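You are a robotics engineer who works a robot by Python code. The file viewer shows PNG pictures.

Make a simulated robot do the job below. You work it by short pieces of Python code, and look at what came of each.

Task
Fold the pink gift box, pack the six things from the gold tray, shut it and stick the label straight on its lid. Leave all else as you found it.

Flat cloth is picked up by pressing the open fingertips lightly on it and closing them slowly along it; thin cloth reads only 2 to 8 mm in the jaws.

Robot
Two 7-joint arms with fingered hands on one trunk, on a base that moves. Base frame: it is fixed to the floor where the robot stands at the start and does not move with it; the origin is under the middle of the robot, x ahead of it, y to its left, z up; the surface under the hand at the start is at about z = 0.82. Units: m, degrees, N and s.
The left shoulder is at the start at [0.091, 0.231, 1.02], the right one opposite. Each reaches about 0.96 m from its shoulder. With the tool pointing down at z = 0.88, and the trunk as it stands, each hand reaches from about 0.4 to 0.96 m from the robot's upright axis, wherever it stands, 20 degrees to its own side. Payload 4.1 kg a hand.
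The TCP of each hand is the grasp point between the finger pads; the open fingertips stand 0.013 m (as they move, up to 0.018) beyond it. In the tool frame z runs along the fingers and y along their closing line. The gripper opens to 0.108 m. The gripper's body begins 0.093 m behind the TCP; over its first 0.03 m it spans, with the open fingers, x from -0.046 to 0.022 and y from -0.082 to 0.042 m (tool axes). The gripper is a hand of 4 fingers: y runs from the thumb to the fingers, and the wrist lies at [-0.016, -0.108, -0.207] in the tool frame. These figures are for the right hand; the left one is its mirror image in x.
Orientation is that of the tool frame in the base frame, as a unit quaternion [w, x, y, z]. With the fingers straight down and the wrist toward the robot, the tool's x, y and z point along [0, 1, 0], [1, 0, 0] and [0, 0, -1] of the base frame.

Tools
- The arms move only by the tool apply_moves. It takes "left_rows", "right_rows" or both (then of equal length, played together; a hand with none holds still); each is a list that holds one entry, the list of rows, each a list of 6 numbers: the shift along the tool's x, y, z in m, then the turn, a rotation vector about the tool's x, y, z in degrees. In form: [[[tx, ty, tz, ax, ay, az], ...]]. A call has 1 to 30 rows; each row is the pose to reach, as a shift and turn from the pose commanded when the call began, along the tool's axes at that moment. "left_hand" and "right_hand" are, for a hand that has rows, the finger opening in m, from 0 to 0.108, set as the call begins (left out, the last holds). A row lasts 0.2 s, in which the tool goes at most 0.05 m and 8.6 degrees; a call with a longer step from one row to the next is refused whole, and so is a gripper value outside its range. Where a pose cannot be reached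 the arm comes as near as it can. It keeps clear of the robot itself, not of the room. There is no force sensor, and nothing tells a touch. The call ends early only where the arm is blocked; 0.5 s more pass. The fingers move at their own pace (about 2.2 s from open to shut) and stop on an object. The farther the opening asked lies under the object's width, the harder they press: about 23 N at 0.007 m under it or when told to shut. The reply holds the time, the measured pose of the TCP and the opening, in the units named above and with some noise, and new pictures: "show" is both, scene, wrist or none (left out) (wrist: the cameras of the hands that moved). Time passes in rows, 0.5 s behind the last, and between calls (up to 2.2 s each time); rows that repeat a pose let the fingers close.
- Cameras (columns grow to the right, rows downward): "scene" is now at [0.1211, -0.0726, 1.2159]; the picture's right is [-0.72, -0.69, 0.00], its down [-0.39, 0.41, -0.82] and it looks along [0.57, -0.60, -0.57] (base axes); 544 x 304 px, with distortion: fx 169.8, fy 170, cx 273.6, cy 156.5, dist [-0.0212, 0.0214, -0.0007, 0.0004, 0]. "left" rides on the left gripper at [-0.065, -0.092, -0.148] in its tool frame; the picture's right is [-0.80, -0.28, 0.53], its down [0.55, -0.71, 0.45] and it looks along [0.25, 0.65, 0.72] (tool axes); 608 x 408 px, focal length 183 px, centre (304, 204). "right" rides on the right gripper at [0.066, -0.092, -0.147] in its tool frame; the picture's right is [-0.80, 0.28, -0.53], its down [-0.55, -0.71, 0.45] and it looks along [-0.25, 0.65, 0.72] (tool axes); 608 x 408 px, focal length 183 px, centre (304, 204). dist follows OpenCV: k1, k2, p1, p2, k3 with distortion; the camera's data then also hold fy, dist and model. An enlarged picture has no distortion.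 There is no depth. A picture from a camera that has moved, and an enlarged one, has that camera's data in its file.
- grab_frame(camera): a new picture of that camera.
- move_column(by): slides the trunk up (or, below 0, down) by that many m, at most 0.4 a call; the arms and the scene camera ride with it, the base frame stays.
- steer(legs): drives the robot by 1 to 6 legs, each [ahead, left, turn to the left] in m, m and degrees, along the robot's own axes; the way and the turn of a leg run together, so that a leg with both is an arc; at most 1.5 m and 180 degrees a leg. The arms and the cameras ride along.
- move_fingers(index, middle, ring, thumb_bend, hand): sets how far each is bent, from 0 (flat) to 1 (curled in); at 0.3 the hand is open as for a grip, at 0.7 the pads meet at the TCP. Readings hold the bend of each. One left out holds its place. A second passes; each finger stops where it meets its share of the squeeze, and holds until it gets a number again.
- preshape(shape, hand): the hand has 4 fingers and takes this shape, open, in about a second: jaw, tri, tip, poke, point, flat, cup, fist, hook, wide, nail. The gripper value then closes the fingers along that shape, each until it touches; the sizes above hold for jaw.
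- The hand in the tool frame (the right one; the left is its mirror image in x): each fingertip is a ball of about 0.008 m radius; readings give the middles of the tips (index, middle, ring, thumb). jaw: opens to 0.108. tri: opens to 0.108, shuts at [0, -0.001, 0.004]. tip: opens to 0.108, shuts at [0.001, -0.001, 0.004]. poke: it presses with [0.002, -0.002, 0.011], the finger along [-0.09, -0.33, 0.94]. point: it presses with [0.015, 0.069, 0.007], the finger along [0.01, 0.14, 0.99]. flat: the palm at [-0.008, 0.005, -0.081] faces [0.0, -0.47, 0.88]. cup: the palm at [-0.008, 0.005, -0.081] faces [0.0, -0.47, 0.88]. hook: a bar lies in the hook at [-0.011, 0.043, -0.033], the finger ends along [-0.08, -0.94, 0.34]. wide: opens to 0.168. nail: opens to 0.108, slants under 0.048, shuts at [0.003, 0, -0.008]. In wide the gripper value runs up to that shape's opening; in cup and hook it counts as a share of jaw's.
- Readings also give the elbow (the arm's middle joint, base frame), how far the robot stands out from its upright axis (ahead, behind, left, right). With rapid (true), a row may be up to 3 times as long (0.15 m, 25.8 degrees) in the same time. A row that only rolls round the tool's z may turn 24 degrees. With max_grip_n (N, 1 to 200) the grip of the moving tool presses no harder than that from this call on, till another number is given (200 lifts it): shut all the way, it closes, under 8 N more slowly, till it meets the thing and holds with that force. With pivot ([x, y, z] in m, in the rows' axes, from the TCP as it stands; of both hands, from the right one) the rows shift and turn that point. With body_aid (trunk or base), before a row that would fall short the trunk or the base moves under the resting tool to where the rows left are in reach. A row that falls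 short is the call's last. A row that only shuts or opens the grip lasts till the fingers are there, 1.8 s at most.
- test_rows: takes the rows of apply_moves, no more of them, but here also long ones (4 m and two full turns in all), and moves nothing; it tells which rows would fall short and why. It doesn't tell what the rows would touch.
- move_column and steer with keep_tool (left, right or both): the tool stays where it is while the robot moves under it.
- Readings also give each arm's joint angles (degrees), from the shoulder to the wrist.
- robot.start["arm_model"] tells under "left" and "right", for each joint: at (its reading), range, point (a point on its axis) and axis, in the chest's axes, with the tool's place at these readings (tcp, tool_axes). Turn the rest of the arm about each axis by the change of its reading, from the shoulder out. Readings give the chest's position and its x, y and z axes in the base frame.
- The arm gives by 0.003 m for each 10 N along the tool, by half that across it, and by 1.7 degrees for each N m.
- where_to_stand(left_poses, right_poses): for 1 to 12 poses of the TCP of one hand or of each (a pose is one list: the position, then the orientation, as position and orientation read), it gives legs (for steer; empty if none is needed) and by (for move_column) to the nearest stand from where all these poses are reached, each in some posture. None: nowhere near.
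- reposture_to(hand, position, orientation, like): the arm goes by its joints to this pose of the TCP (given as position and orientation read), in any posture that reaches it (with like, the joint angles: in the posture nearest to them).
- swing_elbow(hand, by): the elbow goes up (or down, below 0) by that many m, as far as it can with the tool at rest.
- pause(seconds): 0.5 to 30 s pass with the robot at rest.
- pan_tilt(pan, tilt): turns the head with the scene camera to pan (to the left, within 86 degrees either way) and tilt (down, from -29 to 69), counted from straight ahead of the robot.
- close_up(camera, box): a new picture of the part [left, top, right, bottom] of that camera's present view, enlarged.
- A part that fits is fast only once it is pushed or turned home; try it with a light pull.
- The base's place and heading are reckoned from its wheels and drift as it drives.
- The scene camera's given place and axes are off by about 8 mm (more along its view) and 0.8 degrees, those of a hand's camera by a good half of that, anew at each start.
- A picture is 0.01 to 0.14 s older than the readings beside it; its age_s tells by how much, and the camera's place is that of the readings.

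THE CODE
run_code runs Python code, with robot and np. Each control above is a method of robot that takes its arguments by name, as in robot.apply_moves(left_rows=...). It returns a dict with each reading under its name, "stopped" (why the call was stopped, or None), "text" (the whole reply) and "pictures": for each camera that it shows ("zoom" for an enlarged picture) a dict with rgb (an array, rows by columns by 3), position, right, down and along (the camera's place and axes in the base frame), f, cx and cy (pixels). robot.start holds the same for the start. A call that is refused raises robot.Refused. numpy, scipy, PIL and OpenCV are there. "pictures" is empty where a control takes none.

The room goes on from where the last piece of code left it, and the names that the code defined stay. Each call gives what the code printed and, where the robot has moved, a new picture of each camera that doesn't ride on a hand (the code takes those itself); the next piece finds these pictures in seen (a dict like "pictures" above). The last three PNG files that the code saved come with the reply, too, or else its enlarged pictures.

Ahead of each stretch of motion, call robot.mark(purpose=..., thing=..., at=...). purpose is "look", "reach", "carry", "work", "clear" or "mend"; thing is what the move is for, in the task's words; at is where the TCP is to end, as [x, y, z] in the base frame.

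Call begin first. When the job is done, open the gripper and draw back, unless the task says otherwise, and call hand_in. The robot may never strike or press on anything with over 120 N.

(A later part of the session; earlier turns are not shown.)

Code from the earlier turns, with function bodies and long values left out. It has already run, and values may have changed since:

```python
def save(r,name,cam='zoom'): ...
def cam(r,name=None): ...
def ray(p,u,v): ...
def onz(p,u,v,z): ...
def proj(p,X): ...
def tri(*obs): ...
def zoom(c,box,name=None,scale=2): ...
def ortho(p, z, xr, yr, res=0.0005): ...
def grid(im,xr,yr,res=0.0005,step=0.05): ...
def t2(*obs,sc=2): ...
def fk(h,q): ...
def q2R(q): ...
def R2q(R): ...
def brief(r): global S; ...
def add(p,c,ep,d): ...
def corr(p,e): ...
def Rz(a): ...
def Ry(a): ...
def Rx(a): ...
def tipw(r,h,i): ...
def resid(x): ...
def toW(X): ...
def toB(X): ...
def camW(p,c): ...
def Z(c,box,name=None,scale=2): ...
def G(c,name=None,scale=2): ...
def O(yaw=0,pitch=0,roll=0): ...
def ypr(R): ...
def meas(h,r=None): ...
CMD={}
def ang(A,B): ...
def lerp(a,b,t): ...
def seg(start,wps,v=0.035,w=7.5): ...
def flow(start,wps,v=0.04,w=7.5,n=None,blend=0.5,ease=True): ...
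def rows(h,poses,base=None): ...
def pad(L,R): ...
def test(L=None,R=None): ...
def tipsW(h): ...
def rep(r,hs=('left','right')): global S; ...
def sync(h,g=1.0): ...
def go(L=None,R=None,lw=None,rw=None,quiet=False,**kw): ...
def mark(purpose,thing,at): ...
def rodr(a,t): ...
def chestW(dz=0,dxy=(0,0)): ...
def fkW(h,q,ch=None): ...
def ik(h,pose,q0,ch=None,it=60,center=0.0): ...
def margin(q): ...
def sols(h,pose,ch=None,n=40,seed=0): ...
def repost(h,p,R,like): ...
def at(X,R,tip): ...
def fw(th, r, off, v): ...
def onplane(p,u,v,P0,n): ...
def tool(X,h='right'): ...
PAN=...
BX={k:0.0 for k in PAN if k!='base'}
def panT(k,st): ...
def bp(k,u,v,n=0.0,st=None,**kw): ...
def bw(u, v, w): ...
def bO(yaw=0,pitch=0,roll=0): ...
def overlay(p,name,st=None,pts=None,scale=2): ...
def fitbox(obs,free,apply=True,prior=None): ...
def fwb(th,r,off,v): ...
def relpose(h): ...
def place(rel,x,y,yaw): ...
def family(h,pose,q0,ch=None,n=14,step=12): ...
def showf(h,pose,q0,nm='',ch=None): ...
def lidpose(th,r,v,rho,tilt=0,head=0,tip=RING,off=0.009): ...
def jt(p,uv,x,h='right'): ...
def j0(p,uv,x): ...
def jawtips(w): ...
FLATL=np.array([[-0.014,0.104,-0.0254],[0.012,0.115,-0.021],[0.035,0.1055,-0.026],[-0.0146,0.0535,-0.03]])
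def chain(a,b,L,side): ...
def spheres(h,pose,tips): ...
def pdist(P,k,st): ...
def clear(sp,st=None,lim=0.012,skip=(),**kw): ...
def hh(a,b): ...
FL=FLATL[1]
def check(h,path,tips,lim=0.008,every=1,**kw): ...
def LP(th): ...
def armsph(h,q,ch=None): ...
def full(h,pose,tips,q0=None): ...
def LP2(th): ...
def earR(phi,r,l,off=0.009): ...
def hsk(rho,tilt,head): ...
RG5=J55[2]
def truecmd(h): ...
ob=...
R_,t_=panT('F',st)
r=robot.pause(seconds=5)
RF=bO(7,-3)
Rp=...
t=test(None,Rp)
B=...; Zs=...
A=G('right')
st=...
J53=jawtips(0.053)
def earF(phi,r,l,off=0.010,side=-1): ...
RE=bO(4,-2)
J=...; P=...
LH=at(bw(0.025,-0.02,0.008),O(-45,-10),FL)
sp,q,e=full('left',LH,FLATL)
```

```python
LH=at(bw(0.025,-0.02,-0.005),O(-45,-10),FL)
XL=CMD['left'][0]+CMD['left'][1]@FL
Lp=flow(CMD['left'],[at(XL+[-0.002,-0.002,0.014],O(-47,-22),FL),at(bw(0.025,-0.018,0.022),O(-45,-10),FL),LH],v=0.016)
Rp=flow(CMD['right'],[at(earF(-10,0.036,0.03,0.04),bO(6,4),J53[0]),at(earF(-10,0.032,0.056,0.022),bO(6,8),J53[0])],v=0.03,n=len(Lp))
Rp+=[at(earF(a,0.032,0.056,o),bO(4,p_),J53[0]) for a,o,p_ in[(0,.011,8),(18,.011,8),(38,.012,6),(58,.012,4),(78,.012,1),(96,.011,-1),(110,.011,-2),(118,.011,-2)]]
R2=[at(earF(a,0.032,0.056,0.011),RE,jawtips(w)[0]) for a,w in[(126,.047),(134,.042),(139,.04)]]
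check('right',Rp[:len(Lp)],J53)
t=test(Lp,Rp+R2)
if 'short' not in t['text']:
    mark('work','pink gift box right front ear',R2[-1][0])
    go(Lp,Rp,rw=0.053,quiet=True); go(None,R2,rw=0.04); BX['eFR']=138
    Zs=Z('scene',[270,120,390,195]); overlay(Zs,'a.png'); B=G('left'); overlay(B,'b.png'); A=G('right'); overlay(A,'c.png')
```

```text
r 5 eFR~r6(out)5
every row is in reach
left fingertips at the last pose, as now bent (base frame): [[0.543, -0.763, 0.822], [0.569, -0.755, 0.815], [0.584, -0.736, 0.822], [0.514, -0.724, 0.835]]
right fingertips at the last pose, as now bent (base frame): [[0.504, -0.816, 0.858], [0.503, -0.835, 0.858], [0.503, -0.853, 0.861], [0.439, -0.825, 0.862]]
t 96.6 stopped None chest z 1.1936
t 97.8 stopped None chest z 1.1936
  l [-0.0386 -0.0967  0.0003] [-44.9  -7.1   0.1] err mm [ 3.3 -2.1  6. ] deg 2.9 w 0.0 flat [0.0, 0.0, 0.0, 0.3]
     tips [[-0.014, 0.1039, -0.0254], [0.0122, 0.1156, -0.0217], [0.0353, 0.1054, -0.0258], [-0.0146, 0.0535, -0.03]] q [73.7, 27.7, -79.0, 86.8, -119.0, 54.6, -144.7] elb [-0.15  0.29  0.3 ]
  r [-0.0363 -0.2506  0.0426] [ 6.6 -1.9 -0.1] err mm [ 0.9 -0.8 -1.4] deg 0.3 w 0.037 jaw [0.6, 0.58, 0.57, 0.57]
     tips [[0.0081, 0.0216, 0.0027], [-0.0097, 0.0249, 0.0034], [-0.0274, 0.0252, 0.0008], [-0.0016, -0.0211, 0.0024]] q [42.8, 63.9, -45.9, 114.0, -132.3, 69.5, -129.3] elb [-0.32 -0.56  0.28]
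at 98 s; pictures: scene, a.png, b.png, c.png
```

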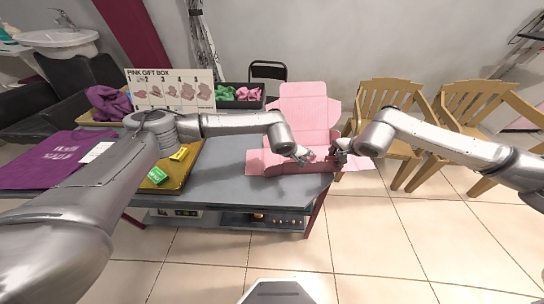

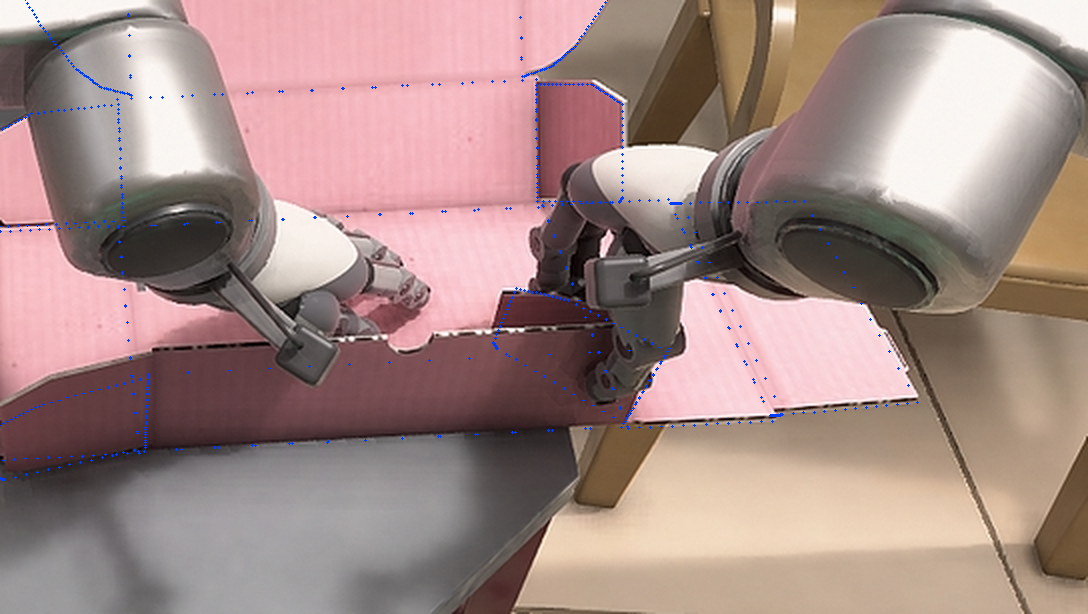

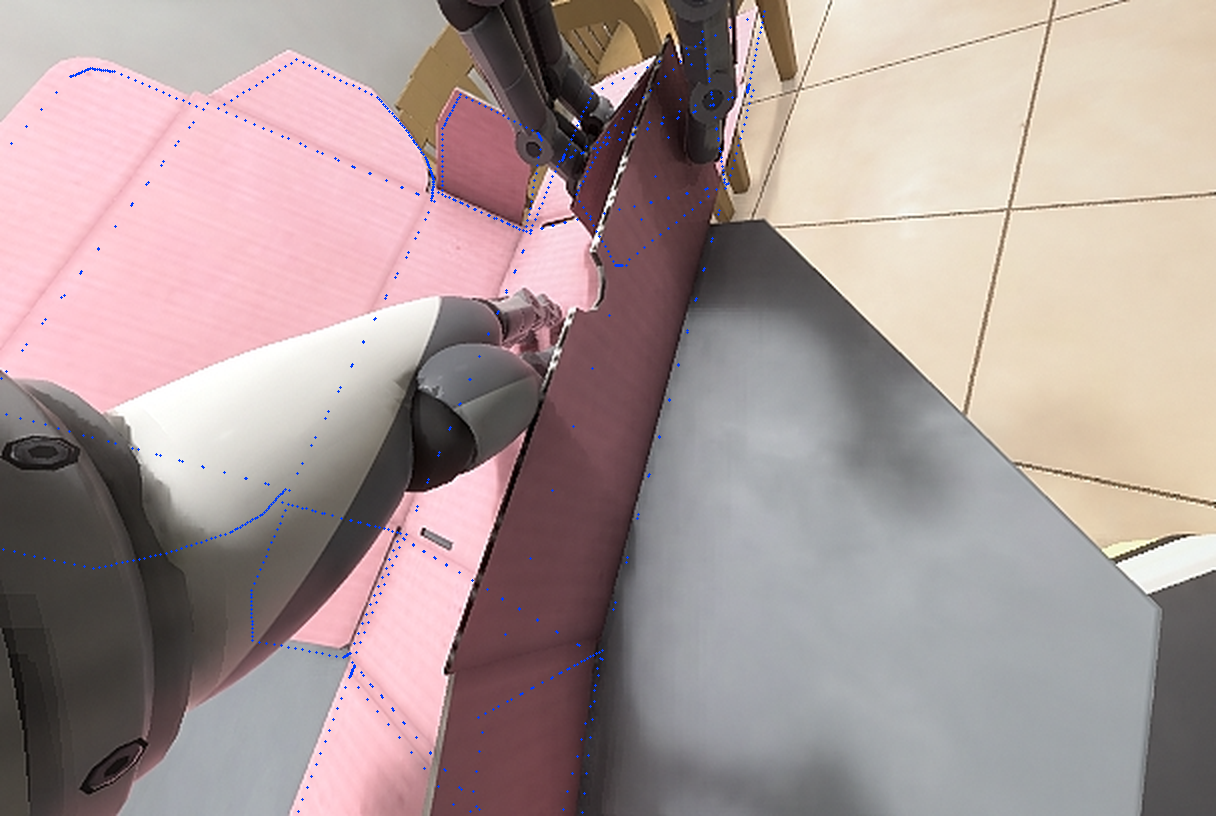

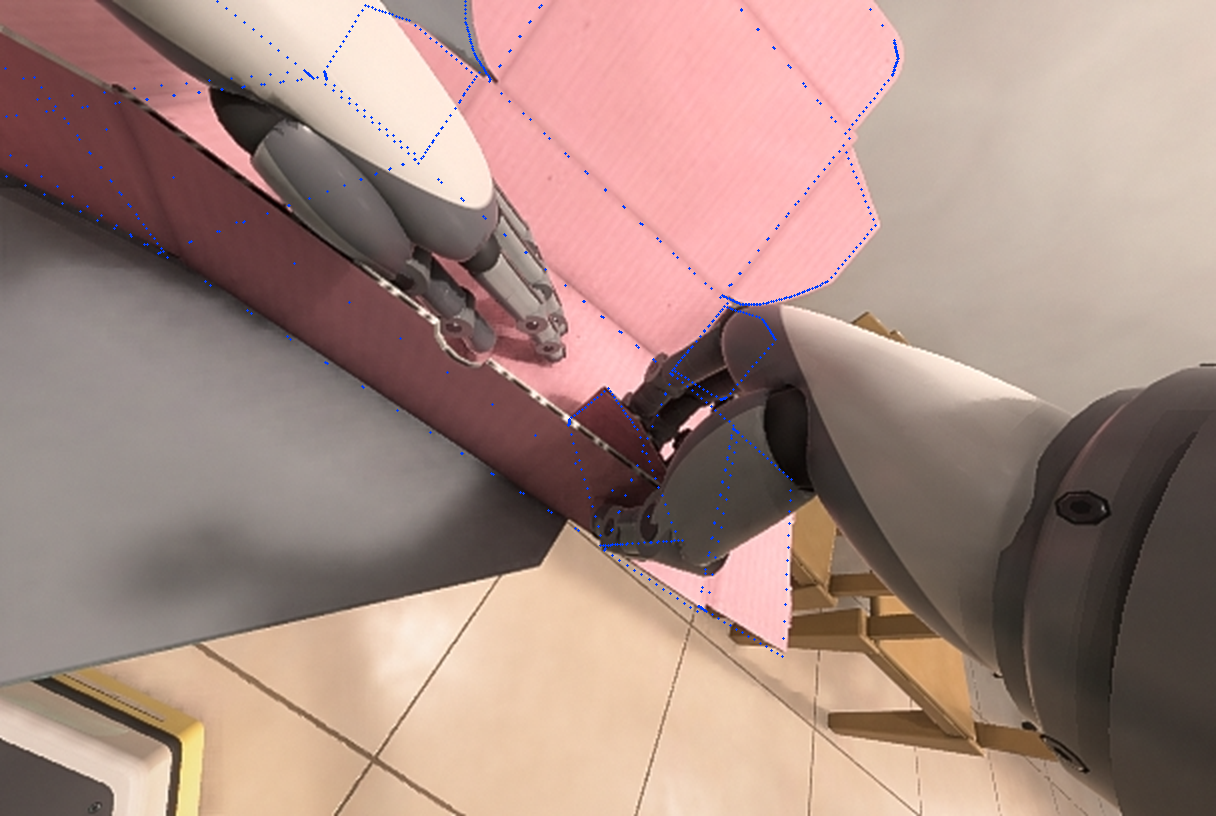

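```python
def hs2(pitch,rho=12,head=0,side=-1): return Rz(BX['yaw'])@Ry(-rho)@Rz(head*side)@O(90*side,pitch)
def toBox(P): return (np.array(P)-[BX['x'],BX['y'],0])@Rz(BX['yaw'])
def link(al,ps):  # outward coordinate s, height; returns crease, fold1, fold2, tip
    a=np.radians(al); b=a+np.radians(ps)/2; c=a+np.radians(ps); z=0*a
    p0=np.stack([0.124+z,0.001+z],-1); p1=p0+0.074*np.stack([np.cos(a),np.sin(a)],-1); p2=p1+0.0065*np.stack([np.cos(b),np.sin(b)],-1); p3=p2+0.072*np.stack([np.cos(c),np.sin(c)],-1); return p0,p1,p2,p3
def segd(P,a,b):
    d=b-a; t=np.clip(((P-a)*d).sum(-1)/(d*d).sum(-1),0,1); return np.linalg.norm(P-a-d*t[...,None],axis=-1),t
def sim2(h,path,tips,ratio,st=(0,0),rest=(0,0),side=-1,sub=6):
    out=[]; al,ps=st; prev=path[0]
    for P in path:
        for k in range(1,sub+1):
            sp=spheres(h,lerp(prev,P,k/sub),tips); C=toBox([x[1] for x in sp]); C=np.c_[C[:,1]*side,C[:,2]]; r_=np.array([x[2] for x in sp])
            A_,P_=np.meshgrid(np.clip(al+np.arange(-6,6.1,.5),0,92),np.clip(ps+np.arange(-10,10.1,.5),-5,180)); p0,p1,p2,p3=[q[...,None,:] for q in link(A_,P_)]
            d1,t1=segd(C,p0,p1); d2,t2_=segd(C,p2,p3); pen=np.maximum(r_+0.001-np.minimum(d1,d2),0).max(-1)
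            E=(A_-rest[0])**2+(P_-rest[1])**2/ratio+pen*3e6; i=np.unravel_index(E.argmin(),E.shape); al,ps=A_[i],P_[i]
        j=(np.minimum(d1,d2)[i]-r_).argmin(); out.append('(%.0f,%.0f %s %s%.2f)'%(al,ps,sp[j][0],'o' if d1[i][j]<d2[i][j] else 'i',t1[i][j] if d1[i][j]<d2[i][j] else t2_[i][j])); prev=P
    print(' '.join(out)); return al,ps
J60=jawtips(0.06)
W1=[(0.258,-0.016,-55),(0.256,0.0,-55),(0.252,0.02,-55),(0.244,0.042,-55),(0.231,0.064,-53),(0.214,0.083,-51),(0.194,0.097,-50),(0.173,0.105,-50),(0.155,0.107,-50),(0.14,0.106,-50)]
P1=[at(bw(-0.012,-a,b),hs2(c,8),J60[1]) for a,b,c in W1]
for ratio in(1,2): sim2('right',P1,J60,ratio)
for P in P1[::3]: print(np.round(ik('right',P,[60,55,-70,90,-80,50,-80],it=150)[0]))
```

```text
(0,0 i6 i1.00) (5,3 i6 i1.00) (0,0 r8 i0.71) (0,0 r8 i0.59) (0,0 r8 i0.41) (0,0 r8 i0.18) (0,0 m8 o0.95) (0,0 m8 o0.66) (0,0 m8 o0.42) (0,0 m8 o0.22)
(0,0 i6 i1.00) (4,4 i6 i1.00) (0,0 r8 i0.71) (0,0 r8 i0.59) (0,0 r8 i0.41) (0,0 r8 i0.18) (0,0 m8 o0.95) (0,0 m8 o0.66) (0,0 m8 o0.42) (0,0 m8 o0.22)
[ 51.  71. -70.  69. -69.  60. -95.]
[ 56.  74. -69.  75. -69.  64. -90.]
[ 65.  75. -72.  84. -76.  68. -74.]
[ 69.  72. -73.  88. -79.  68. -66.]
at 98 s; pictures: none, as the robot has not moved
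```

```python
def segs(P,a,b):
    d=b-a; L=np.linalg.norm(d,axis=-1); t0=((P-a)*d).sum(-1)/L**2; t=np.clip(t0,0,1); dist=np.linalg.norm(P-a-d*t[...,None],axis=-1)
    sg=((P-a)[...,0]*d[...,1]-(P-a)[...,1]*d[...,0])/L
    return np.where((t0>0)&(t0<1)&(sg<0)&(sg>-0.012),sg,dist),t
def sim2(h,path,tips,ratio,st=(0,0),rest=(0,0),side=-1,sub=10,amax=92):
    out=[]; al,ps=st; prev=path[0]; TT=tips if isinstance(tips,list) else [tips]*len(path); pt=TT[0]
    for P,T in zip(path,TT):
        for k in range(1,sub+1):
            sp=spheres(h,lerp(prev,P,k/sub),pt+(T-pt)*k/sub); C=toBox([x[1] for x in sp]); C=np.c_[C[:,1]*side,C[:,2]]; r_=np.array([x[2] for x in sp])
            A_,P_=np.meshgrid(np.clip(al+np.arange(-2,2.1,.25),0,amax),np.clip(ps+np.arange(-3,3.1,.25),-5,180)); p0,p1,p2,p3=[q[...,None,:] for q in link(A_,P_)]
            d1,t1=segs(C,p0,p1); d2,t2_=segs(C,p2,p3); pen=np.maximum(r_+0.001-np.minimum(d1,d2),0).max(-1)
            E=(A_-rest[0])**2+(P_-rest[1])**2/ratio+pen*3e6; i=np.unravel_index(E.argmin(),E.shape); al,ps=A_[i],P_[i]
        j=(np.minimum(d1,d2)[i]-r_).argmin(); out.append('(%.0f,%.0f %s %s%.2f)'%(al,ps,sp[j][0],'o' if d1[i][j]<d2[i][j] else 'i',t1[i][j] if d1[i][j]<d2[i][j] else t2_[i][j])); prev=P; pt=T
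    print(' '.join(out)); return al,ps
W1[0]=(0.258,-0.024,-55)
P1=[at(bw(-0.012,-a,b),hs2(c,8),J60[1]) for a,b,c in W1]
for ratio in(1,2): sim2('right',P1,J60,ratio)
```

```text
(0,0 i6 i1.00) (5,2 i6 i1.00) (12,6 i6 i1.00) (21,8 i8 i0.64) (31,13 i8 i0.61) (41,16 i8 i0.59) (52,18 i8 i0.55) (62,23 i8 i0.50) (72,23 m8 i0.40) (80,23 m8 i0.34)
(0,0 i6 i1.00) (4,4 i6 i1.00) (10,8 i8 i0.67) (18,14 i8 i0.64) (27,22 i8 i0.62) (36,29 i8 i0.60) (45,37 i8 i0.58) (54,45 m8 i0.52) (61,52 m8 i0.47) (68,59 m8 i0.43)
at 98 s; pictures: none, as the robot has not moved
```

```python
def wingpts(al,ps,d=0.052,r=0.05,off=0.0105):
    p0,p1,p2,p3=link(np.array(al*1.),np.array(ps*1.)); a=np.radians(al); c=np.radians(al+ps)
    T=p2+d*np.array([np.cos(c),np.sin(c)])+off*np.array([np.sin(c),-np.cos(c)])
    F=p0+r*np.array([np.cos(a),np.sin(a)])+off*np.array([np.sin(a),-np.cos(a)])
    D=T-F; return T,F,np.linalg.norm(D)-0.015,np.degrees(np.arctan2(D[1],D[0]))%360-180
def wst(al,ps,sd='R'): return {'s'+sd:al,'t'+sd:ps/2,'i'+sd:ps/2}
J63=jawtips(0.063)
def wingpose(al,ps,pitch=None,u=-0.008,d=0.052,r=0.052,off=0.0105,rho=8,J=J63,side=-1,head=0):
    T,F,w,pt=wingpts(al,ps,d,r,off); tip=J[3]*([1,1,1] if side<0 else [-1,1,1])
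    return at(bw(u,T[0]*side,T[1]),hs2(max(pt,-78) if pitch is None else pitch,rho,head,side),tip)
TR=[(0,0),(6,4),(14,10),(24,17),(35,24),(47,31),(59,37),(70,43),(80,49),(87,56),(89,64),(89,73),(89,82),(89,90)]
for a,b in TR: print(a,b,[np.round(x,3) for x in wingpts(a,b,r=0.052)])
P1=[wingpose(0,0,off=0.03)]+[wingpose(a,b) for a,b in TR]
for ratio in(1,2): sim2('right',P1,J63,ratio)
spL=full('left',meas('left'),S['left_fingertips'])[0]; q=[60,55,-70,90,-80,50,-80]
for (a,b),P in list(zip(TR,P1[1:]))[::2]+[(TR[-1],P1[-1])]:
    sp,q,e=full('right',P,J63,q); print(a,b,np.round(q),round(e,4),clear(sp,**wst(a,b),eFR=80,eBR=80,F=85,lim=0.006),'|',hh(sp,spL))
```

```text
0 0 [array([ 0.256, -0.01 ]), array([ 0.176, -0.01 ]), np.float64(0.066), np.float64(-180.0)]
6 4 [array([0.257, 0.008]), array([ 0.177, -0.004]), np.float64(0.066), np.float64(-171.261)]
14 10 [array([0.254, 0.033]), array([0.177, 0.003]), np.float64(0.067), np.float64(-159.175)]
24 17 [array([0.243, 0.061]), array([0.176, 0.013]), np.float64(0.068), np.float64(-144.434)]
35 24 [array([0.225, 0.087]), array([0.173, 0.022]), np.float64(0.068), np.float64(-128.715)]
47 31 [array([0.199, 0.11 ]), array([0.167, 0.032]), np.float64(0.069), np.float64(-112.01)]
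59 37 [array([0.169, 0.124]), array([0.16, 0.04]), np.float64(0.069), np.float64(-95.984)]
70 43 [array([0.138, 0.129]), array([0.152, 0.046]), np.float64(0.069), np.float64(-80.958)]
80 49 [array([0.111, 0.127]), array([0.143, 0.05 ]), np.float64(0.068), np.float64(-66.929)]
87 56 [array([0.09, 0.12]), array([0.137, 0.052]), np.float64(0.068), np.float64(-55.219)]
89 64 [array([0.08 , 0.114]), array([0.135, 0.053]), np.float64(0.067), np.float64(-47.813)]
89 73 [array([0.075, 0.106]), array([0.135, 0.053]), np.float64(0.065), np.float64(-41.689)]
89 82 [array([0.071, 0.098]), array([0.135, 0.053]), np.float64(0.064), np.float64(-35.504)]
89 90 [array([0.069, 0.091]), array([0.135, 0.053]), np.float64(0.062), np.float64(-29.937)]
(0,0 t1 i1.00) (3,2 t1 i1.00) (8,4 t2 i0.91) (16,8 t2 i0.93) (26,10 t3 i0.72) (38,17 t3 i0.72) (50,23 t3 i0.71) (63,27 t3 i0.70) (74,33 t3 i0.69) (84,38 t3 i0.68) (92,45 t3 i0.67) (92,58 t3 i0.69) (92,67 t3 i0.68) (92,77 t3 i0.68) (92,86 t3 i0.68)
(0,0 t1 i1.00) (2,2 t1 i1.00) (7,6 t2 i0.91) (14,12 t2 i0.93) (23,18 t3 i0.73) (32,29 t3 i0.74) (42,41 t3 i0.77) (48,57 t3 i0.85) (66,46 i8 o0.83) (83,42 t3 i0.70) (90,50 i8 o0.77) (91,59 t3 i0.69) (90,70 t3 i0.71) (89,81 i8 o0.73) (87,91 i8 o0.72)
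0 0 [  43.   54.  -64.   31.  -44.   77. -131.] 0.0003 iR~t2(out)-7 | t3/i8 210
14 10 [  44.   59.  -63.   40.  -45.   76. -125.] 0.0001 iR~t2(out)-1 | t3/i8 207
35 24 [  45.   65.  -62.   54.  -47.   73. -116.] 0.0003 iR~t3(out)1 | t3/i8 191
59 37 [  47.   68.  -61.   66.  -49.   67. -105.] 0.0002 iR~t3(out)0 | m8/i8 140
80 49 [ 55.  69. -67.  78. -62.  61. -87.] 0.0 eFR~m8(out)-1 sR~i8(out)-4 iR~t3(out)-0 | m8/i8 101
89 64 [ 69.  68. -78.  86. -82.  63. -63.] 0.0 eFR~r8(out)-7 sR~i8(out)-3 iR~t3(out)-0 | t3/i4 83
89 82 [ 75.  64. -83.  89. -93.  69. -51.] 0.0002 eFR~m8(in)-7 sR~i8(out)-1 iR~t3(out)-1 | t3/i4 67
89 90 [ 78.  62. -85.  90. -97.  73. -46.] 0.0 eFR~m8(out)-7 sR~i8(out)1 iR~t3(out)-1 | t3/i5 60
at 98 s; pictures: none, as the robot has not moved
```

```python
import inspect
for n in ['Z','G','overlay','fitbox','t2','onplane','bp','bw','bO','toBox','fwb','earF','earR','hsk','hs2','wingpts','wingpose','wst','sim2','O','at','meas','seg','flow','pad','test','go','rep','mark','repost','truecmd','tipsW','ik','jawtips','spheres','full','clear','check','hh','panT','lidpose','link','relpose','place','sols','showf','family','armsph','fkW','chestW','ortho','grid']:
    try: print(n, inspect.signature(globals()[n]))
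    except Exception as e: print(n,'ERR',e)
print(BX)
print(PAN)
p=G('scene','s.png')
```

```text
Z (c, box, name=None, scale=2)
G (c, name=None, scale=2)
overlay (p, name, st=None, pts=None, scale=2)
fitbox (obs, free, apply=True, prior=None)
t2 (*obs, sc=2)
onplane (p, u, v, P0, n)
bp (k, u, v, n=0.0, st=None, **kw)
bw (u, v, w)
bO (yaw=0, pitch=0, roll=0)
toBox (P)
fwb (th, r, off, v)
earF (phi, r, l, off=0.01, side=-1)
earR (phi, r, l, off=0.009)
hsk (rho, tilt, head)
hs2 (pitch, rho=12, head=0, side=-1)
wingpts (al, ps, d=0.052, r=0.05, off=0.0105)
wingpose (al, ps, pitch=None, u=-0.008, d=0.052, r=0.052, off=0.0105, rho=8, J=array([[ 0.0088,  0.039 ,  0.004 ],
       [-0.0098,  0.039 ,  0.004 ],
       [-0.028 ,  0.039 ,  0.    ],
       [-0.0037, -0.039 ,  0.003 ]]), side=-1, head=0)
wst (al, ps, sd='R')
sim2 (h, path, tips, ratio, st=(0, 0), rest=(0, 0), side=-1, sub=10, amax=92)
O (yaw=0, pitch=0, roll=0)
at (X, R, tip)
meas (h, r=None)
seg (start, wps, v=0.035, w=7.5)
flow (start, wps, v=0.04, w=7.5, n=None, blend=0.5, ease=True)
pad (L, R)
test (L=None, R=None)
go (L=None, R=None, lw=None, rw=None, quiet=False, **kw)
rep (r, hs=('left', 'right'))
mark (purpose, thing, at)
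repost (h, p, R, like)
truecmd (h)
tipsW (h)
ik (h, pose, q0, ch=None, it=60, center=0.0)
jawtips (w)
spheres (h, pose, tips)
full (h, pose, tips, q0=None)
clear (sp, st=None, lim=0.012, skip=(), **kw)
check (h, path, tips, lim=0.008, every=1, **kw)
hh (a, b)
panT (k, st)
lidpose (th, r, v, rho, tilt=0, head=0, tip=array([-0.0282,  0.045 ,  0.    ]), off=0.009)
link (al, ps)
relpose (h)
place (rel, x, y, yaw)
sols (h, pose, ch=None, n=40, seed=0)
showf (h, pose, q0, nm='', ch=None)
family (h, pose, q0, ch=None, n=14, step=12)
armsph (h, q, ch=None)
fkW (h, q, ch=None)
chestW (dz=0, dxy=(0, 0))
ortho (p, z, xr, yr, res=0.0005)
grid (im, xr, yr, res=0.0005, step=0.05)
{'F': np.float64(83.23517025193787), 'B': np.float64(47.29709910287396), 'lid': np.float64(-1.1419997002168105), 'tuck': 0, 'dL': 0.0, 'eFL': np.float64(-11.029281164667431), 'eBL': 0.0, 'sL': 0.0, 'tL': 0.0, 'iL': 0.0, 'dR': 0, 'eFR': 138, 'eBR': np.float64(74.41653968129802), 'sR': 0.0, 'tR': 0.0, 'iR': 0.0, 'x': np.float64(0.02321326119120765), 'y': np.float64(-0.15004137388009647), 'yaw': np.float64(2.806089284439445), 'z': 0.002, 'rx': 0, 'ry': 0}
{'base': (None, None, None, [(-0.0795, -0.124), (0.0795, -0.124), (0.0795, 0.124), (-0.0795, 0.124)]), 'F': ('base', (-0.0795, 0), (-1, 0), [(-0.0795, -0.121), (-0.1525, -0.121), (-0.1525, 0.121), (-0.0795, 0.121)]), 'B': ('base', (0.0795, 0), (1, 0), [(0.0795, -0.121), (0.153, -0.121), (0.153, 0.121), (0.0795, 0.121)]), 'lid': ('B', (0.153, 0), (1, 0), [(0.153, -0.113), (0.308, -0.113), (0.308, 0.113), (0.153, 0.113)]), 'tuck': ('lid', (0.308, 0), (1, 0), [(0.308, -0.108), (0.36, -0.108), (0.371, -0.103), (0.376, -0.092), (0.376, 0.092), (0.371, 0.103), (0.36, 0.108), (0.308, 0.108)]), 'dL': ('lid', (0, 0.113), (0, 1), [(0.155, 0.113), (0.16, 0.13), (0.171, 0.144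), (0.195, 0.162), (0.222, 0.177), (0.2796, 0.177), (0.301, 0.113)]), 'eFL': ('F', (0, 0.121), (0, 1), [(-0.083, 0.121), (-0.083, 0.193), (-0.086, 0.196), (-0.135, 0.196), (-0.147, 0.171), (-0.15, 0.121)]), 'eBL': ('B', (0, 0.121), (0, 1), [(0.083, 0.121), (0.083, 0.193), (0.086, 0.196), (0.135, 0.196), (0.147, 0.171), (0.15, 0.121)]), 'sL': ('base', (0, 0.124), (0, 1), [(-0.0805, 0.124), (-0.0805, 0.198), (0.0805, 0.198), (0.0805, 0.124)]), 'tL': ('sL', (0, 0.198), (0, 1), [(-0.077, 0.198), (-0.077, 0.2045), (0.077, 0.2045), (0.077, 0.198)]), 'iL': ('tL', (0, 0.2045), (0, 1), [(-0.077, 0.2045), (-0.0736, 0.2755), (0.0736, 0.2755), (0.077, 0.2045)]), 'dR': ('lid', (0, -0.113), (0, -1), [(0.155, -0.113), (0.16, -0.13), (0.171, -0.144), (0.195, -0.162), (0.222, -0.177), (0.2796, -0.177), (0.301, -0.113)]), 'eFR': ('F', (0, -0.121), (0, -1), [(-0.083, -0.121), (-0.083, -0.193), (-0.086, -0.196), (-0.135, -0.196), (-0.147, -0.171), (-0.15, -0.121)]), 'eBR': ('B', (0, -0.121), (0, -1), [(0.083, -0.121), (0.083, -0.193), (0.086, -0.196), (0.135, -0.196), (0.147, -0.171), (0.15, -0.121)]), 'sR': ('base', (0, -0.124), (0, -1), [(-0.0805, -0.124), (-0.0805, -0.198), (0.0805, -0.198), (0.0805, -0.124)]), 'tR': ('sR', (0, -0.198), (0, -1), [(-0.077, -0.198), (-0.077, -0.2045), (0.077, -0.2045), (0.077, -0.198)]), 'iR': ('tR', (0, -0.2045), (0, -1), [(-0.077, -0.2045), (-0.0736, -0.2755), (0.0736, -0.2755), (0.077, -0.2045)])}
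at 98 s; pictures: s.png
```

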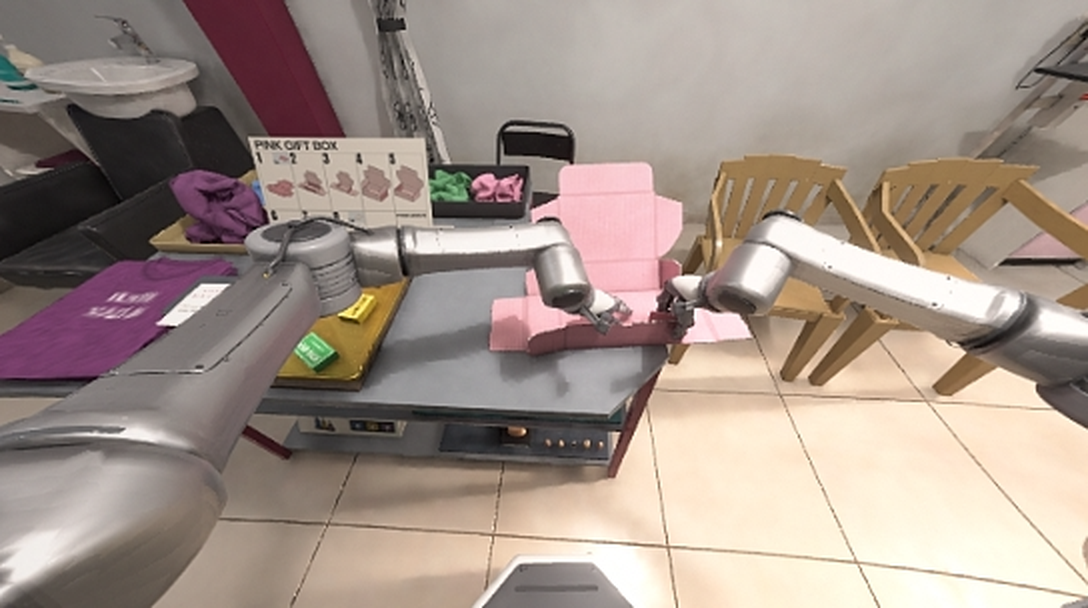

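```python
pz=Z('scene',[235,70,385,190],'z.png')
pr=G('right','r.png'); pl=G('left','l.png')
print(CMD); print(TR); print(len(P1))
for h in ('left','right'): print(h, meas(h)[0], toBox(meas(h)[0]), ypr(meas(h)[1]))
print(S['text'])
```

```text
{'left': (array([-0.042 , -0.0946, -0.0057]), array([[ 0.7071,  0.6964, -0.1228],
       [ 0.7071, -0.6964,  0.1228],
       [ 0.    , -0.1736, -0.9848]])), 'right': (array([-0.0372, -0.2498,  0.044 ]), array([[-0.1185,  0.9923, -0.0347],
       [ 0.993 ,  0.1184, -0.0041],
       [ 0.    , -0.0349, -0.9994]]))}
[(0, 0), (6, 4), (14, 10), (24, 17), (35, 24), (47, 31), (59, 37), (70, 43), (80, 49), (87, 56), (89, 64), (89, 73), (89, 82), (89, 90)]
15
left [-0.0386 -0.0967  0.0003] [-0.0592  0.0563  0.0003] [-44.9  -7.1   0.1]
right [-0.0363 -0.2506  0.0426] [-0.0644 -0.0975  0.0426] [ 6.6 -1.9 -0.1]
clock: 97.8
left_position: [0.4939, -0.6713, 0.8203]
left_orientation: [-0.059, 0.95, 0.307, -0.018]
left_grip_width: 0.0
left_shape: flat
left_bend: [0.0, 0.0, 0.0, 0.3]
left_fingertips: [[-0.014, 0.1039, -0.0254], [0.0122, 0.1156, -0.0217], [0.0353, 0.1054, -0.0258], [-0.0146, 0.0535, -0.03]]
left_joint angles: [73.7, 27.7, -79.0, 86.8, -119.0, 54.6, -144.7]
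left_elbow: [0.4462, -0.2708, 1.1239]
right_position: [0.4713, -0.8235, 0.8626]
right_orientation: [-0.011, 0.724, 0.69, -0.012]
right_grip_width: 0.037
right_shape: jaw
right_bend: [0.6, 0.58, 0.57, 0.57]
right_fingertips: [[0.0081, 0.0216, 0.0027], [-0.0097, 0.0249, 0.0034], [-0.0274, 0.0252, 0.0008], [-0.0016, -0.0211, 0.0024]]
right_joint angles: [42.8, 63.9, -45.9, 114.0, -132.3, 69.5, -129.3]
right_elbow: [0.1462, -1.082, 1.0956]
right joints allow a turn about the tool's z of: [320.0, -30.0]
trunk travel left (down, up): [-0.699, 0.241]
robot x, y, heading: [-0.0512, -0.4975, -8.7]
stands out: [0.682, 0.289, 0.369, 0.625]
chest position: [-0.0518, -0.5006, 1.1936]
chest axes: [[0.9876, -0.1571, -0.0031], [0.1571, 0.9876, 0.0015], [0.0028, -0.002, 1.0]]
head pan, tilt: [0.0, 48.1]
at 98 s; pictures: z.png, r.png, l.png
```

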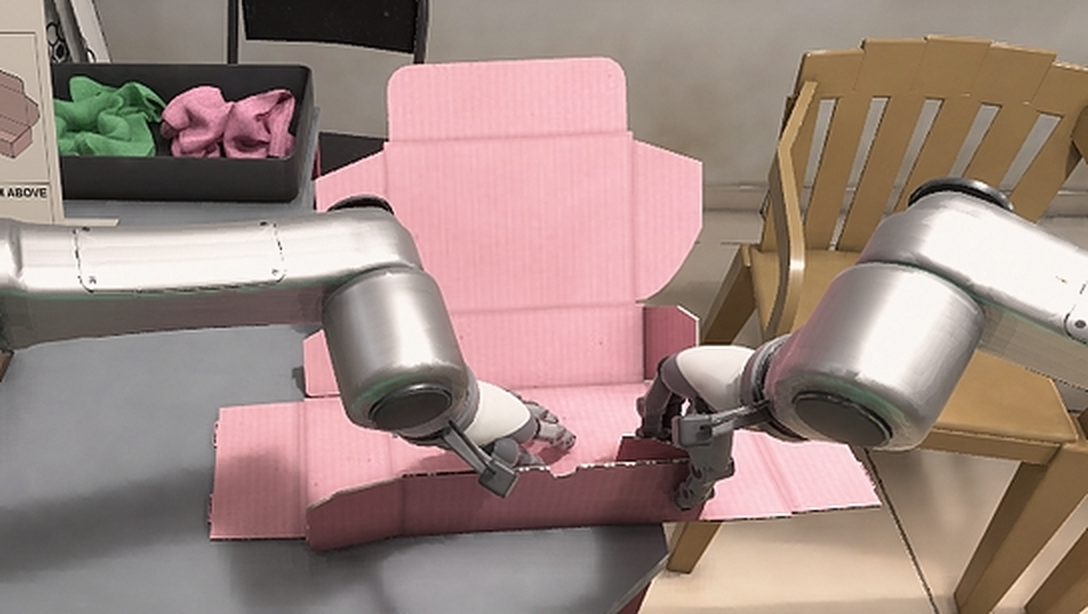

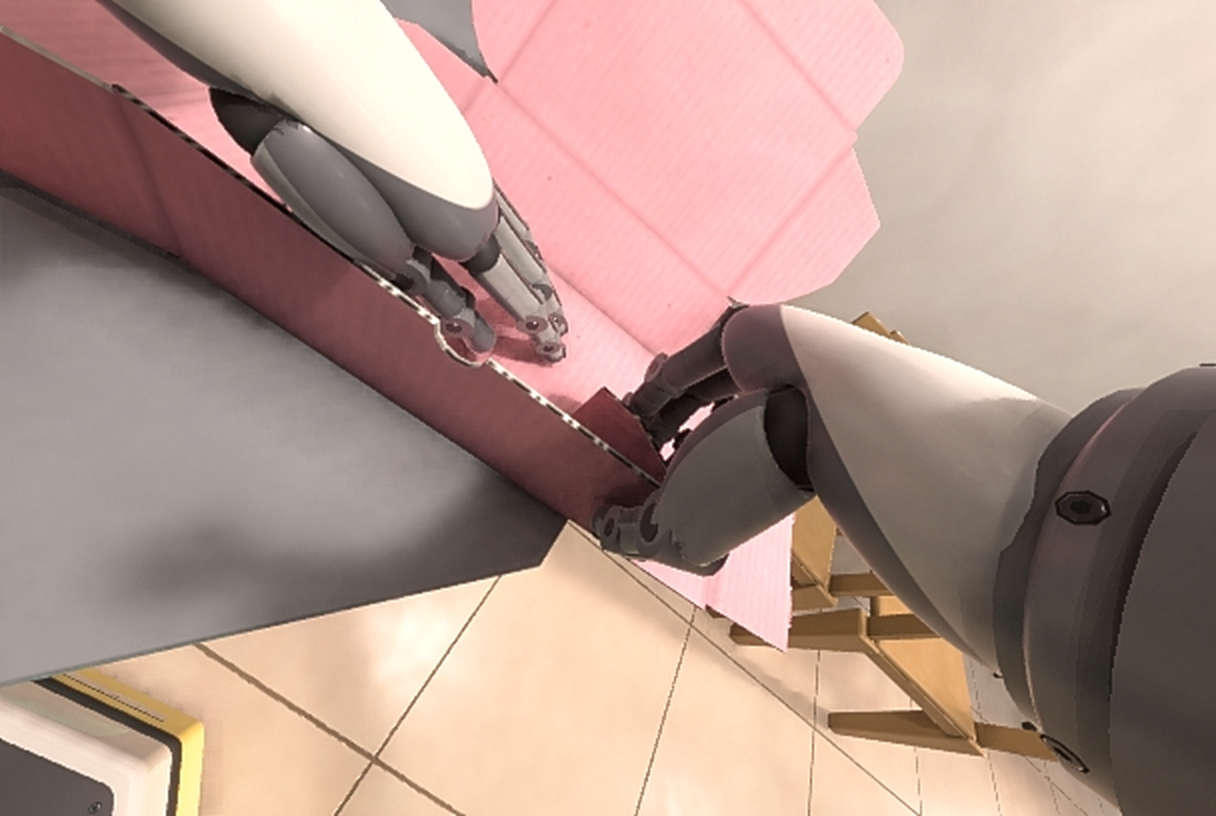

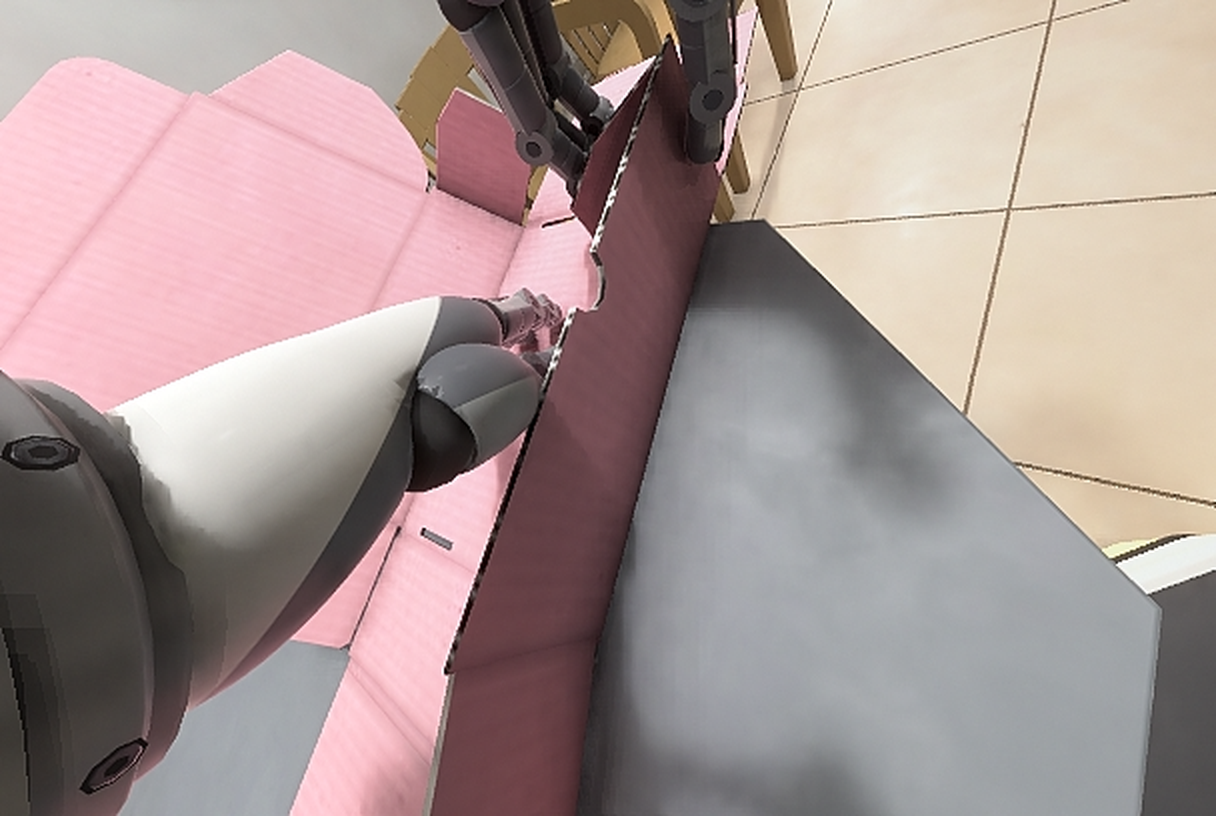

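```python
np.set_printoptions(precision=4,suppress=True,linewidth=160)
print(earF(140,0.04,0.05), toBox(earF(140,0.04,0.05)))
print(wingpts(0,0), wingpts(89,90), wingpts(89,180))
for a,ps in [(0,0)]+TR+[(89,120),(89,150),(89,180)]:
    P,Rr=wingpose(a,ps)
    print(a,ps,toBox(P),ypr(Rr), np.round(link(a,ps),4).tolist() if a==0 else '')
print([ (np.round(toBox(p_),4).tolist(), np.round(ypr(R_),1).tolist()) for p_,R_ in P1])
print(J63, jawtips(0.063))
print(tipsW('right')); print([toBox(x_) for x_ in tipsW('right')])
import dis
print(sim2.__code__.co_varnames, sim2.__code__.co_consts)
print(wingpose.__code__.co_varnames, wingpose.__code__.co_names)
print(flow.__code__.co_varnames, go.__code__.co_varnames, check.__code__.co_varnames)
```

```text
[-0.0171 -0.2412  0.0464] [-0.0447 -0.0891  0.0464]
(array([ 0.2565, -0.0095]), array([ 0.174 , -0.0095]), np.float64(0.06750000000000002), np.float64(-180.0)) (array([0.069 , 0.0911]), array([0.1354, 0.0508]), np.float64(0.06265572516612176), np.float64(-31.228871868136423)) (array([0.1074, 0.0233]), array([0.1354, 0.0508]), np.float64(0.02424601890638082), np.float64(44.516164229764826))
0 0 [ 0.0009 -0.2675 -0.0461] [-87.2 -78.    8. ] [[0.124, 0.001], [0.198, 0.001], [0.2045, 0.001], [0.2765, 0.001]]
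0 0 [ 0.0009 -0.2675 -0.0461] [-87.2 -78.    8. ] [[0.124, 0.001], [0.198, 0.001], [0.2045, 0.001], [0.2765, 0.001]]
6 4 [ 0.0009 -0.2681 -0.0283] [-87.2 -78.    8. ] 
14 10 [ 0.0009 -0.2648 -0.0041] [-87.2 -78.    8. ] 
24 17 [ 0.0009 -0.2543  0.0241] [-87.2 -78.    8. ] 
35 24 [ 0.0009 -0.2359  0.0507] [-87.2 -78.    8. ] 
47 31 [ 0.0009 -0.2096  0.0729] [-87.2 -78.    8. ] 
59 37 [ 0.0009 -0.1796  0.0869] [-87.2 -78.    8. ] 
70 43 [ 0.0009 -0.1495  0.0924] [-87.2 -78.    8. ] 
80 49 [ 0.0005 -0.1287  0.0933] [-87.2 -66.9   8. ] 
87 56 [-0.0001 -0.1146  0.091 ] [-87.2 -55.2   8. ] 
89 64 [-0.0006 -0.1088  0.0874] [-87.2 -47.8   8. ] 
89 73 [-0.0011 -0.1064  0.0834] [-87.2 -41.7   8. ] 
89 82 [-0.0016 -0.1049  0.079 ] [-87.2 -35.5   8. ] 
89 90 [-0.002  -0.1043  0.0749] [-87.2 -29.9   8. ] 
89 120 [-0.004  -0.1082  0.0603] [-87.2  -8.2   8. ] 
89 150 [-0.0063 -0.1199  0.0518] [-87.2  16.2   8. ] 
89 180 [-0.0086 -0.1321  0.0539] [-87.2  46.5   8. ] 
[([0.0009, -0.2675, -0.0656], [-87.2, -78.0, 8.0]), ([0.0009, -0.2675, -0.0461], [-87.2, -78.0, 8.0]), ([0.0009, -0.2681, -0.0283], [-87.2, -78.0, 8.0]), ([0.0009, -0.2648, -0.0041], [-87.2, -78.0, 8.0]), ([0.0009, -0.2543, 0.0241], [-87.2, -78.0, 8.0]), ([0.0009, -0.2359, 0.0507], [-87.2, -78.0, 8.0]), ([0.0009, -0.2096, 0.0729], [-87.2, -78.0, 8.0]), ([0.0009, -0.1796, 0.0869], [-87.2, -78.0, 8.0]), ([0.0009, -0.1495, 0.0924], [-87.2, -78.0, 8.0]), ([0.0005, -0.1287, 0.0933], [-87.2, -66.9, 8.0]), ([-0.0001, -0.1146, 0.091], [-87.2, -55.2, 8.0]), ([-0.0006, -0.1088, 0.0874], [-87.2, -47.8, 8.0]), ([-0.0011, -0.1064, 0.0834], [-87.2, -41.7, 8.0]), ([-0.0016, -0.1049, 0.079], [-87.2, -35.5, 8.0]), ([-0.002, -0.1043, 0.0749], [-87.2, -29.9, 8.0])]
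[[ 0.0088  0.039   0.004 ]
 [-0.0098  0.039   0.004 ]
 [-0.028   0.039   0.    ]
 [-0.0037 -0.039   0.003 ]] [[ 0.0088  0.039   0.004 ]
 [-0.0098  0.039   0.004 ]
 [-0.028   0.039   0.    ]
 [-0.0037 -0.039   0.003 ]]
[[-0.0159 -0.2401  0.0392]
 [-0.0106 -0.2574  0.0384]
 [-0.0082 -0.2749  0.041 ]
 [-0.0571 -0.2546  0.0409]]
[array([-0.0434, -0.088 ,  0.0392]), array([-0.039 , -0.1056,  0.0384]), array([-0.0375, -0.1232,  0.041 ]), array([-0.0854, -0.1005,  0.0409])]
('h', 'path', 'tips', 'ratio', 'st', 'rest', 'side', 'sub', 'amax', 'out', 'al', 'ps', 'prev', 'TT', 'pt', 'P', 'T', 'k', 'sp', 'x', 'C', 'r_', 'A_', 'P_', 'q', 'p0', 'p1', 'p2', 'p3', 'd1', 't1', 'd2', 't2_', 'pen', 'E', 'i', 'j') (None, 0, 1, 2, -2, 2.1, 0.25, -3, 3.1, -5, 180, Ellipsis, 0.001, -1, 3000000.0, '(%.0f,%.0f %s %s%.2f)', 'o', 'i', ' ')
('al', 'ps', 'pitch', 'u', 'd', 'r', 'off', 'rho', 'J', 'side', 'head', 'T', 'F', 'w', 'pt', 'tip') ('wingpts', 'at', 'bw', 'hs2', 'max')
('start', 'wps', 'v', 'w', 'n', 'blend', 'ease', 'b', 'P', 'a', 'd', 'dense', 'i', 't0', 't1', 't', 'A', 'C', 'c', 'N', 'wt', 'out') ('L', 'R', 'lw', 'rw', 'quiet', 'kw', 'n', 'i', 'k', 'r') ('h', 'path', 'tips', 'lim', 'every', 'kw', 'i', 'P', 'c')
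at 98 s; pictures: none, as the robot has not moved
```

```python
R0=P1[0][1]
wps1=[(bw(-0.058,-0.155,0.048),bO(2,-5)),(bw(-0.04,-0.24,0.058),bO(-42,-35,3)),(bw(-0.008,-0.318,0.015),bO(-82,-70,7)),(bw(0.001,-0.314,-0.062),R0),P1[0]]
pa=flow(CMD['right'],wps1,v=0.04,w=7.5)
print(len(pa))
BX['eFR']=78; BX['F']=85
check('right',pa,J63,lim=0.01)
t=test(R=pa); print(t['text'][:600])
q=np.array(S['right_joint angles'])
for P in pa[::2]+P1:
    sp,q,err=full('right',P,J63,q); print(np.round(toBox(P[0]),3),np.round(q),np.round(err,4))
# chair leg
print(onz(p,680,362,-0.82) if False else '')
```

```text
41
   r 0 F~t0(out)8 eFR~r8(in)-1
   r 1 F~t0(out)7 eFR~r6(out)-9
   r 2 F~t1(out)5 eFR~r8(out)-3
   r 3 F~t1(out)4 eFR~m5(out)-9
   r 4 F~t1(out)3 eFR~m8(out)-8
   r 5 F~t2(out)1 eFR~i5(out)-8 sR~r8(in)10
   r 6 F~t2(out)-2 eFR~i7(in)-8 sR~r8(in)7
   r 7 F~t2(out)-3 eFR~i8(in)-7 sR~r8(in)4
   r 8 F~t3(out)-6 eFR~i8(out)-6 sR~r8(in)1
   r 9 F~t3(out)-8 eFR~t3(in)-6 sR~r8(in)-1
   r 10 F~t3(in)-4 eFR~t3(out)-6 sR~r8(in)-2 tR~r6(in)7 iR~r5(in)9
   r 11 F~t3(in)2 eFR~t3(out)-2 sR~r8(in)-3 tR~r5(in)3 iR~r5(in)4
   r 12 F~t3(in)9 eFR~t3(out)2 sR~r7(in)-4 tR~r5(in)0 iR~r5(in)1
   r 13 eFR~t3(out)8 sR~r7(in)-4 tR~r5(in)-2 iR~r5(in)-2
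   r 14 sR~m6(in)-4 tR~r6(in)-3 iR~m5(in)-3
   r 15 sR~m6(in)-4 tR~m6(in)-4 iR~m5(in)-4
   r 16 sR~i7(in)-2 tR~m6(in)-4 iR~m5(in)-4
   r 17 sR~i7(in)-1 tR~i7(in)-1 iR~i5(in)-3
   r 18 sR~i8(in)3 tR~i7(in)2 iR~i5(in)-3
   r 19 sR~i8(in)9 tR~i8(in)5 iR~i5(in)-2
   r 20 iR~i5(in)-2
   r 21 iR~i5(in)-4
   r 22 iR~i5(in)-6
   r 23 iR~i5(out)-9
   r 24 iR~i7(out)-9
   r 25 iR~i8(out)-9
   r 26 iR~m6(out)-9
   r 27 iR~r8(out)-8
   r 28 iR~r8(out)4
   r 40 iR~t1(out)9
Traceback (most recent call last):
  File "code81", line 7, in <module>
    t=test(R=pa); print(t['text'][:600])
  File "code15", line 57, in test
    r=robot.test_rows(**kw); print(r['text']); return r
Refused: the rows must be a list of 1 to 30 entries
at 98 s; pictures: none, as the robot has not moved
```

```python
wps1=[(bw(-0.058,-0.150,0.062),bO(3,-2)),(bw(-0.045,-0.225,0.105),bO(-35,-25,2)),(bw(-0.012,-0.325,0.06),bO(-78,-62,6)),(bw(0.001,-0.322,-0.058),R0),P1[0]]
pa=flow(CMD['right'],wps1,v=0.045,w=8.2)
print(len(pa))
check('right',pa,J63,lim=0.012)
q=np.array(S['right_joint angles'])
for P in pa[::2]+P1:
    sp,q,err=full('right',P,J63,q); print(np.round(toBox(P[0]),3),np.round(q),np.round(err,4))
t=test(R=pa[:30])
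```

```text
36
   r 0 F~t0(out)8 eFR~r8(in)-1
   r 1 F~t1(out)7 eFR~r6(out)-9
   r 2 F~t1(out)6 eFR~r8(out)-3
   r 3 F~t2(out)5 eFR~m6(out)-9
   r 4 F~t2(out)3 eFR~m8(out)-8
   r 5 F~t3(out)1 eFR~i6(in)-8
   r 6 F~t3(out)-2 eFR~i7(out)-9 sR~r8(in)11
   r 7 F~t3(out)-5 eFR~i8(in)-8 sR~r8(in)9
   r 8 F~t3(out)-3 eFR~i8(out)-5 sR~r8(in)8
   r 9 F~t3(in)2 eFR~i8(out)-1 sR~r8(in)7
   r 10 F~t3(in)8 eFR~i8(out)4 sR~r8(in)7
   r 11 eFR~i8(out)8 sR~r7(in)8 tR~r5(in)11
   r 12 sR~r6(in)10 tR~r5(in)11 iR~r5(in)12
   r 25 iR~r8(in)8
   r 26 iR~r8(out)10
   r 35 iR~t1(out)9
[-0.065 -0.099  0.045] [  43.   64.  -45.  112. -129.   70. -128.] 0.0
[-0.064 -0.107  0.047] [  42.   64.  -42.  105. -118.   72. -125.] 0.0
[-0.063 -0.115  0.05 ] [  41.   63.  -40.   98. -108.   73. -121.] 0.0
[-0.062 -0.123  0.053] [  39.   62.  -38.   91.  -99.   75. -117.] 0.0
[-0.061 -0.131  0.055] [  37.   61.  -36.   85.  -91.   77. -113.] 0.0
[-0.06  -0.139  0.058] [  35.   61.  -34.   79.  -83.   79. -108.] 0.0
[-0.058 -0.15   0.063] [  32.   60.  -32.   75.  -76.   80. -100.] 0.0
[-0.055 -0.168  0.073] [ 28.  61. -29.  74. -70.  80. -90.] 0.0
[-0.05  -0.194  0.087] [ 25.  64. -27.  75. -66.  78. -77.] 0.0
[-0.044 -0.223  0.095] [ 21.  66. -25.  75. -61.  75. -65.] 0.0
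[-0.036 -0.252  0.092] [ 18.  65. -22.  73. -55.  72. -57.] 0.0
[-0.026 -0.282  0.079] [ 14.  63. -20.  69. -49.  69. -51.] 0.0
[-0.011 -0.322  0.04 ] [ 17.  57. -20.  54. -45.  74. -59.] 0.0002
[-0.007 -0.324  0.016] [ 25.  54. -25.  40. -49.  83. -78.] 0.0001
[-0.005 -0.323 -0.004] [ 33.  51. -31.  25. -55.  90. -98.] 0.0002
[-0.003 -0.323 -0.025] [  45.   45.  -49.    2.  -50.   96. -123.] 0.0052
[-0.    -0.322 -0.046] [  55.   48. -147.   17.   43.   87. -143.] 0.0371
[ 0.001 -0.283 -0.063] [  50.   35.  -74.    2.  -37.   97. -149.] 0.1465
[ 0.001 -0.268 -0.066] [  42.   49.  -56.   24.  -52.   80. -133.] 0.0001
[ 0.001 -0.268 -0.046] [  42.   52.  -56.   29.  -52.   79. -130.] 0.0
[ 0.001 -0.268 -0.028] [  42.   54.  -55.   33.  -52.   79. -127.] 0.0
[ 0.001 -0.265 -0.004] [  42.   57.  -55.   39.  -52.   78. -124.] 0.0
[ 0.001 -0.254  0.024] [  42.   61.  -54.   46.  -53.   77. -119.] 0.0
[ 0.001 -0.236  0.051] [  42.   63.  -53.   53.  -53.   75. -114.] 0.0
[ 0.001 -0.21   0.073] [  43.   65.  -53.   60.  -54.   73. -108.] 0.0
[ 0.001 -0.18   0.087] [  44.   65.  -53.   65.  -55.   71. -103.] 0.0
[ 0.001 -0.15   0.092] [ 44.  65. -53.  69. -57.  68. -99.] 0.0
[ 0.    -0.129  0.093] [ 51.  67. -59.  77. -68.  65. -85.] 0.0002
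[-0.    -0.115  0.091] [ 58.  68. -65.  83. -79.  65. -71.] 0.0002
[-0.001 -0.109  0.087] [ 63.  67. -68.  86. -87.  68. -63.] 0.0
[-0.001 -0.106  0.083] [ 66.  65. -71.  88. -92.  71. -57.] 0.0
[-0.002 -0.105  0.079] [ 69.  63. -73.  89. -97.  75. -51.] 0.0
[-0.002 -0.104  0.075] [  72.   61.  -75.   90. -101.   78.  -47.] 0.0
right hand would fall short: row 24, 25, 26 (row 24: joint 5, 7 at its end (1 is at the shoulder); short by 0.007 m and 91.0 degrees; another posture of the arm reaches the last pose; with body_aid the robot looks for a place from which the rows are in reach)
right fingertips at the last pose, as now bent (base frame): [[0.513, -1.053, 0.78], [0.497, -1.044, 0.783], [0.481, -1.038, 0.791], [0.512, -1.055, 0.829]]
at 98 s; pictures: scene
```

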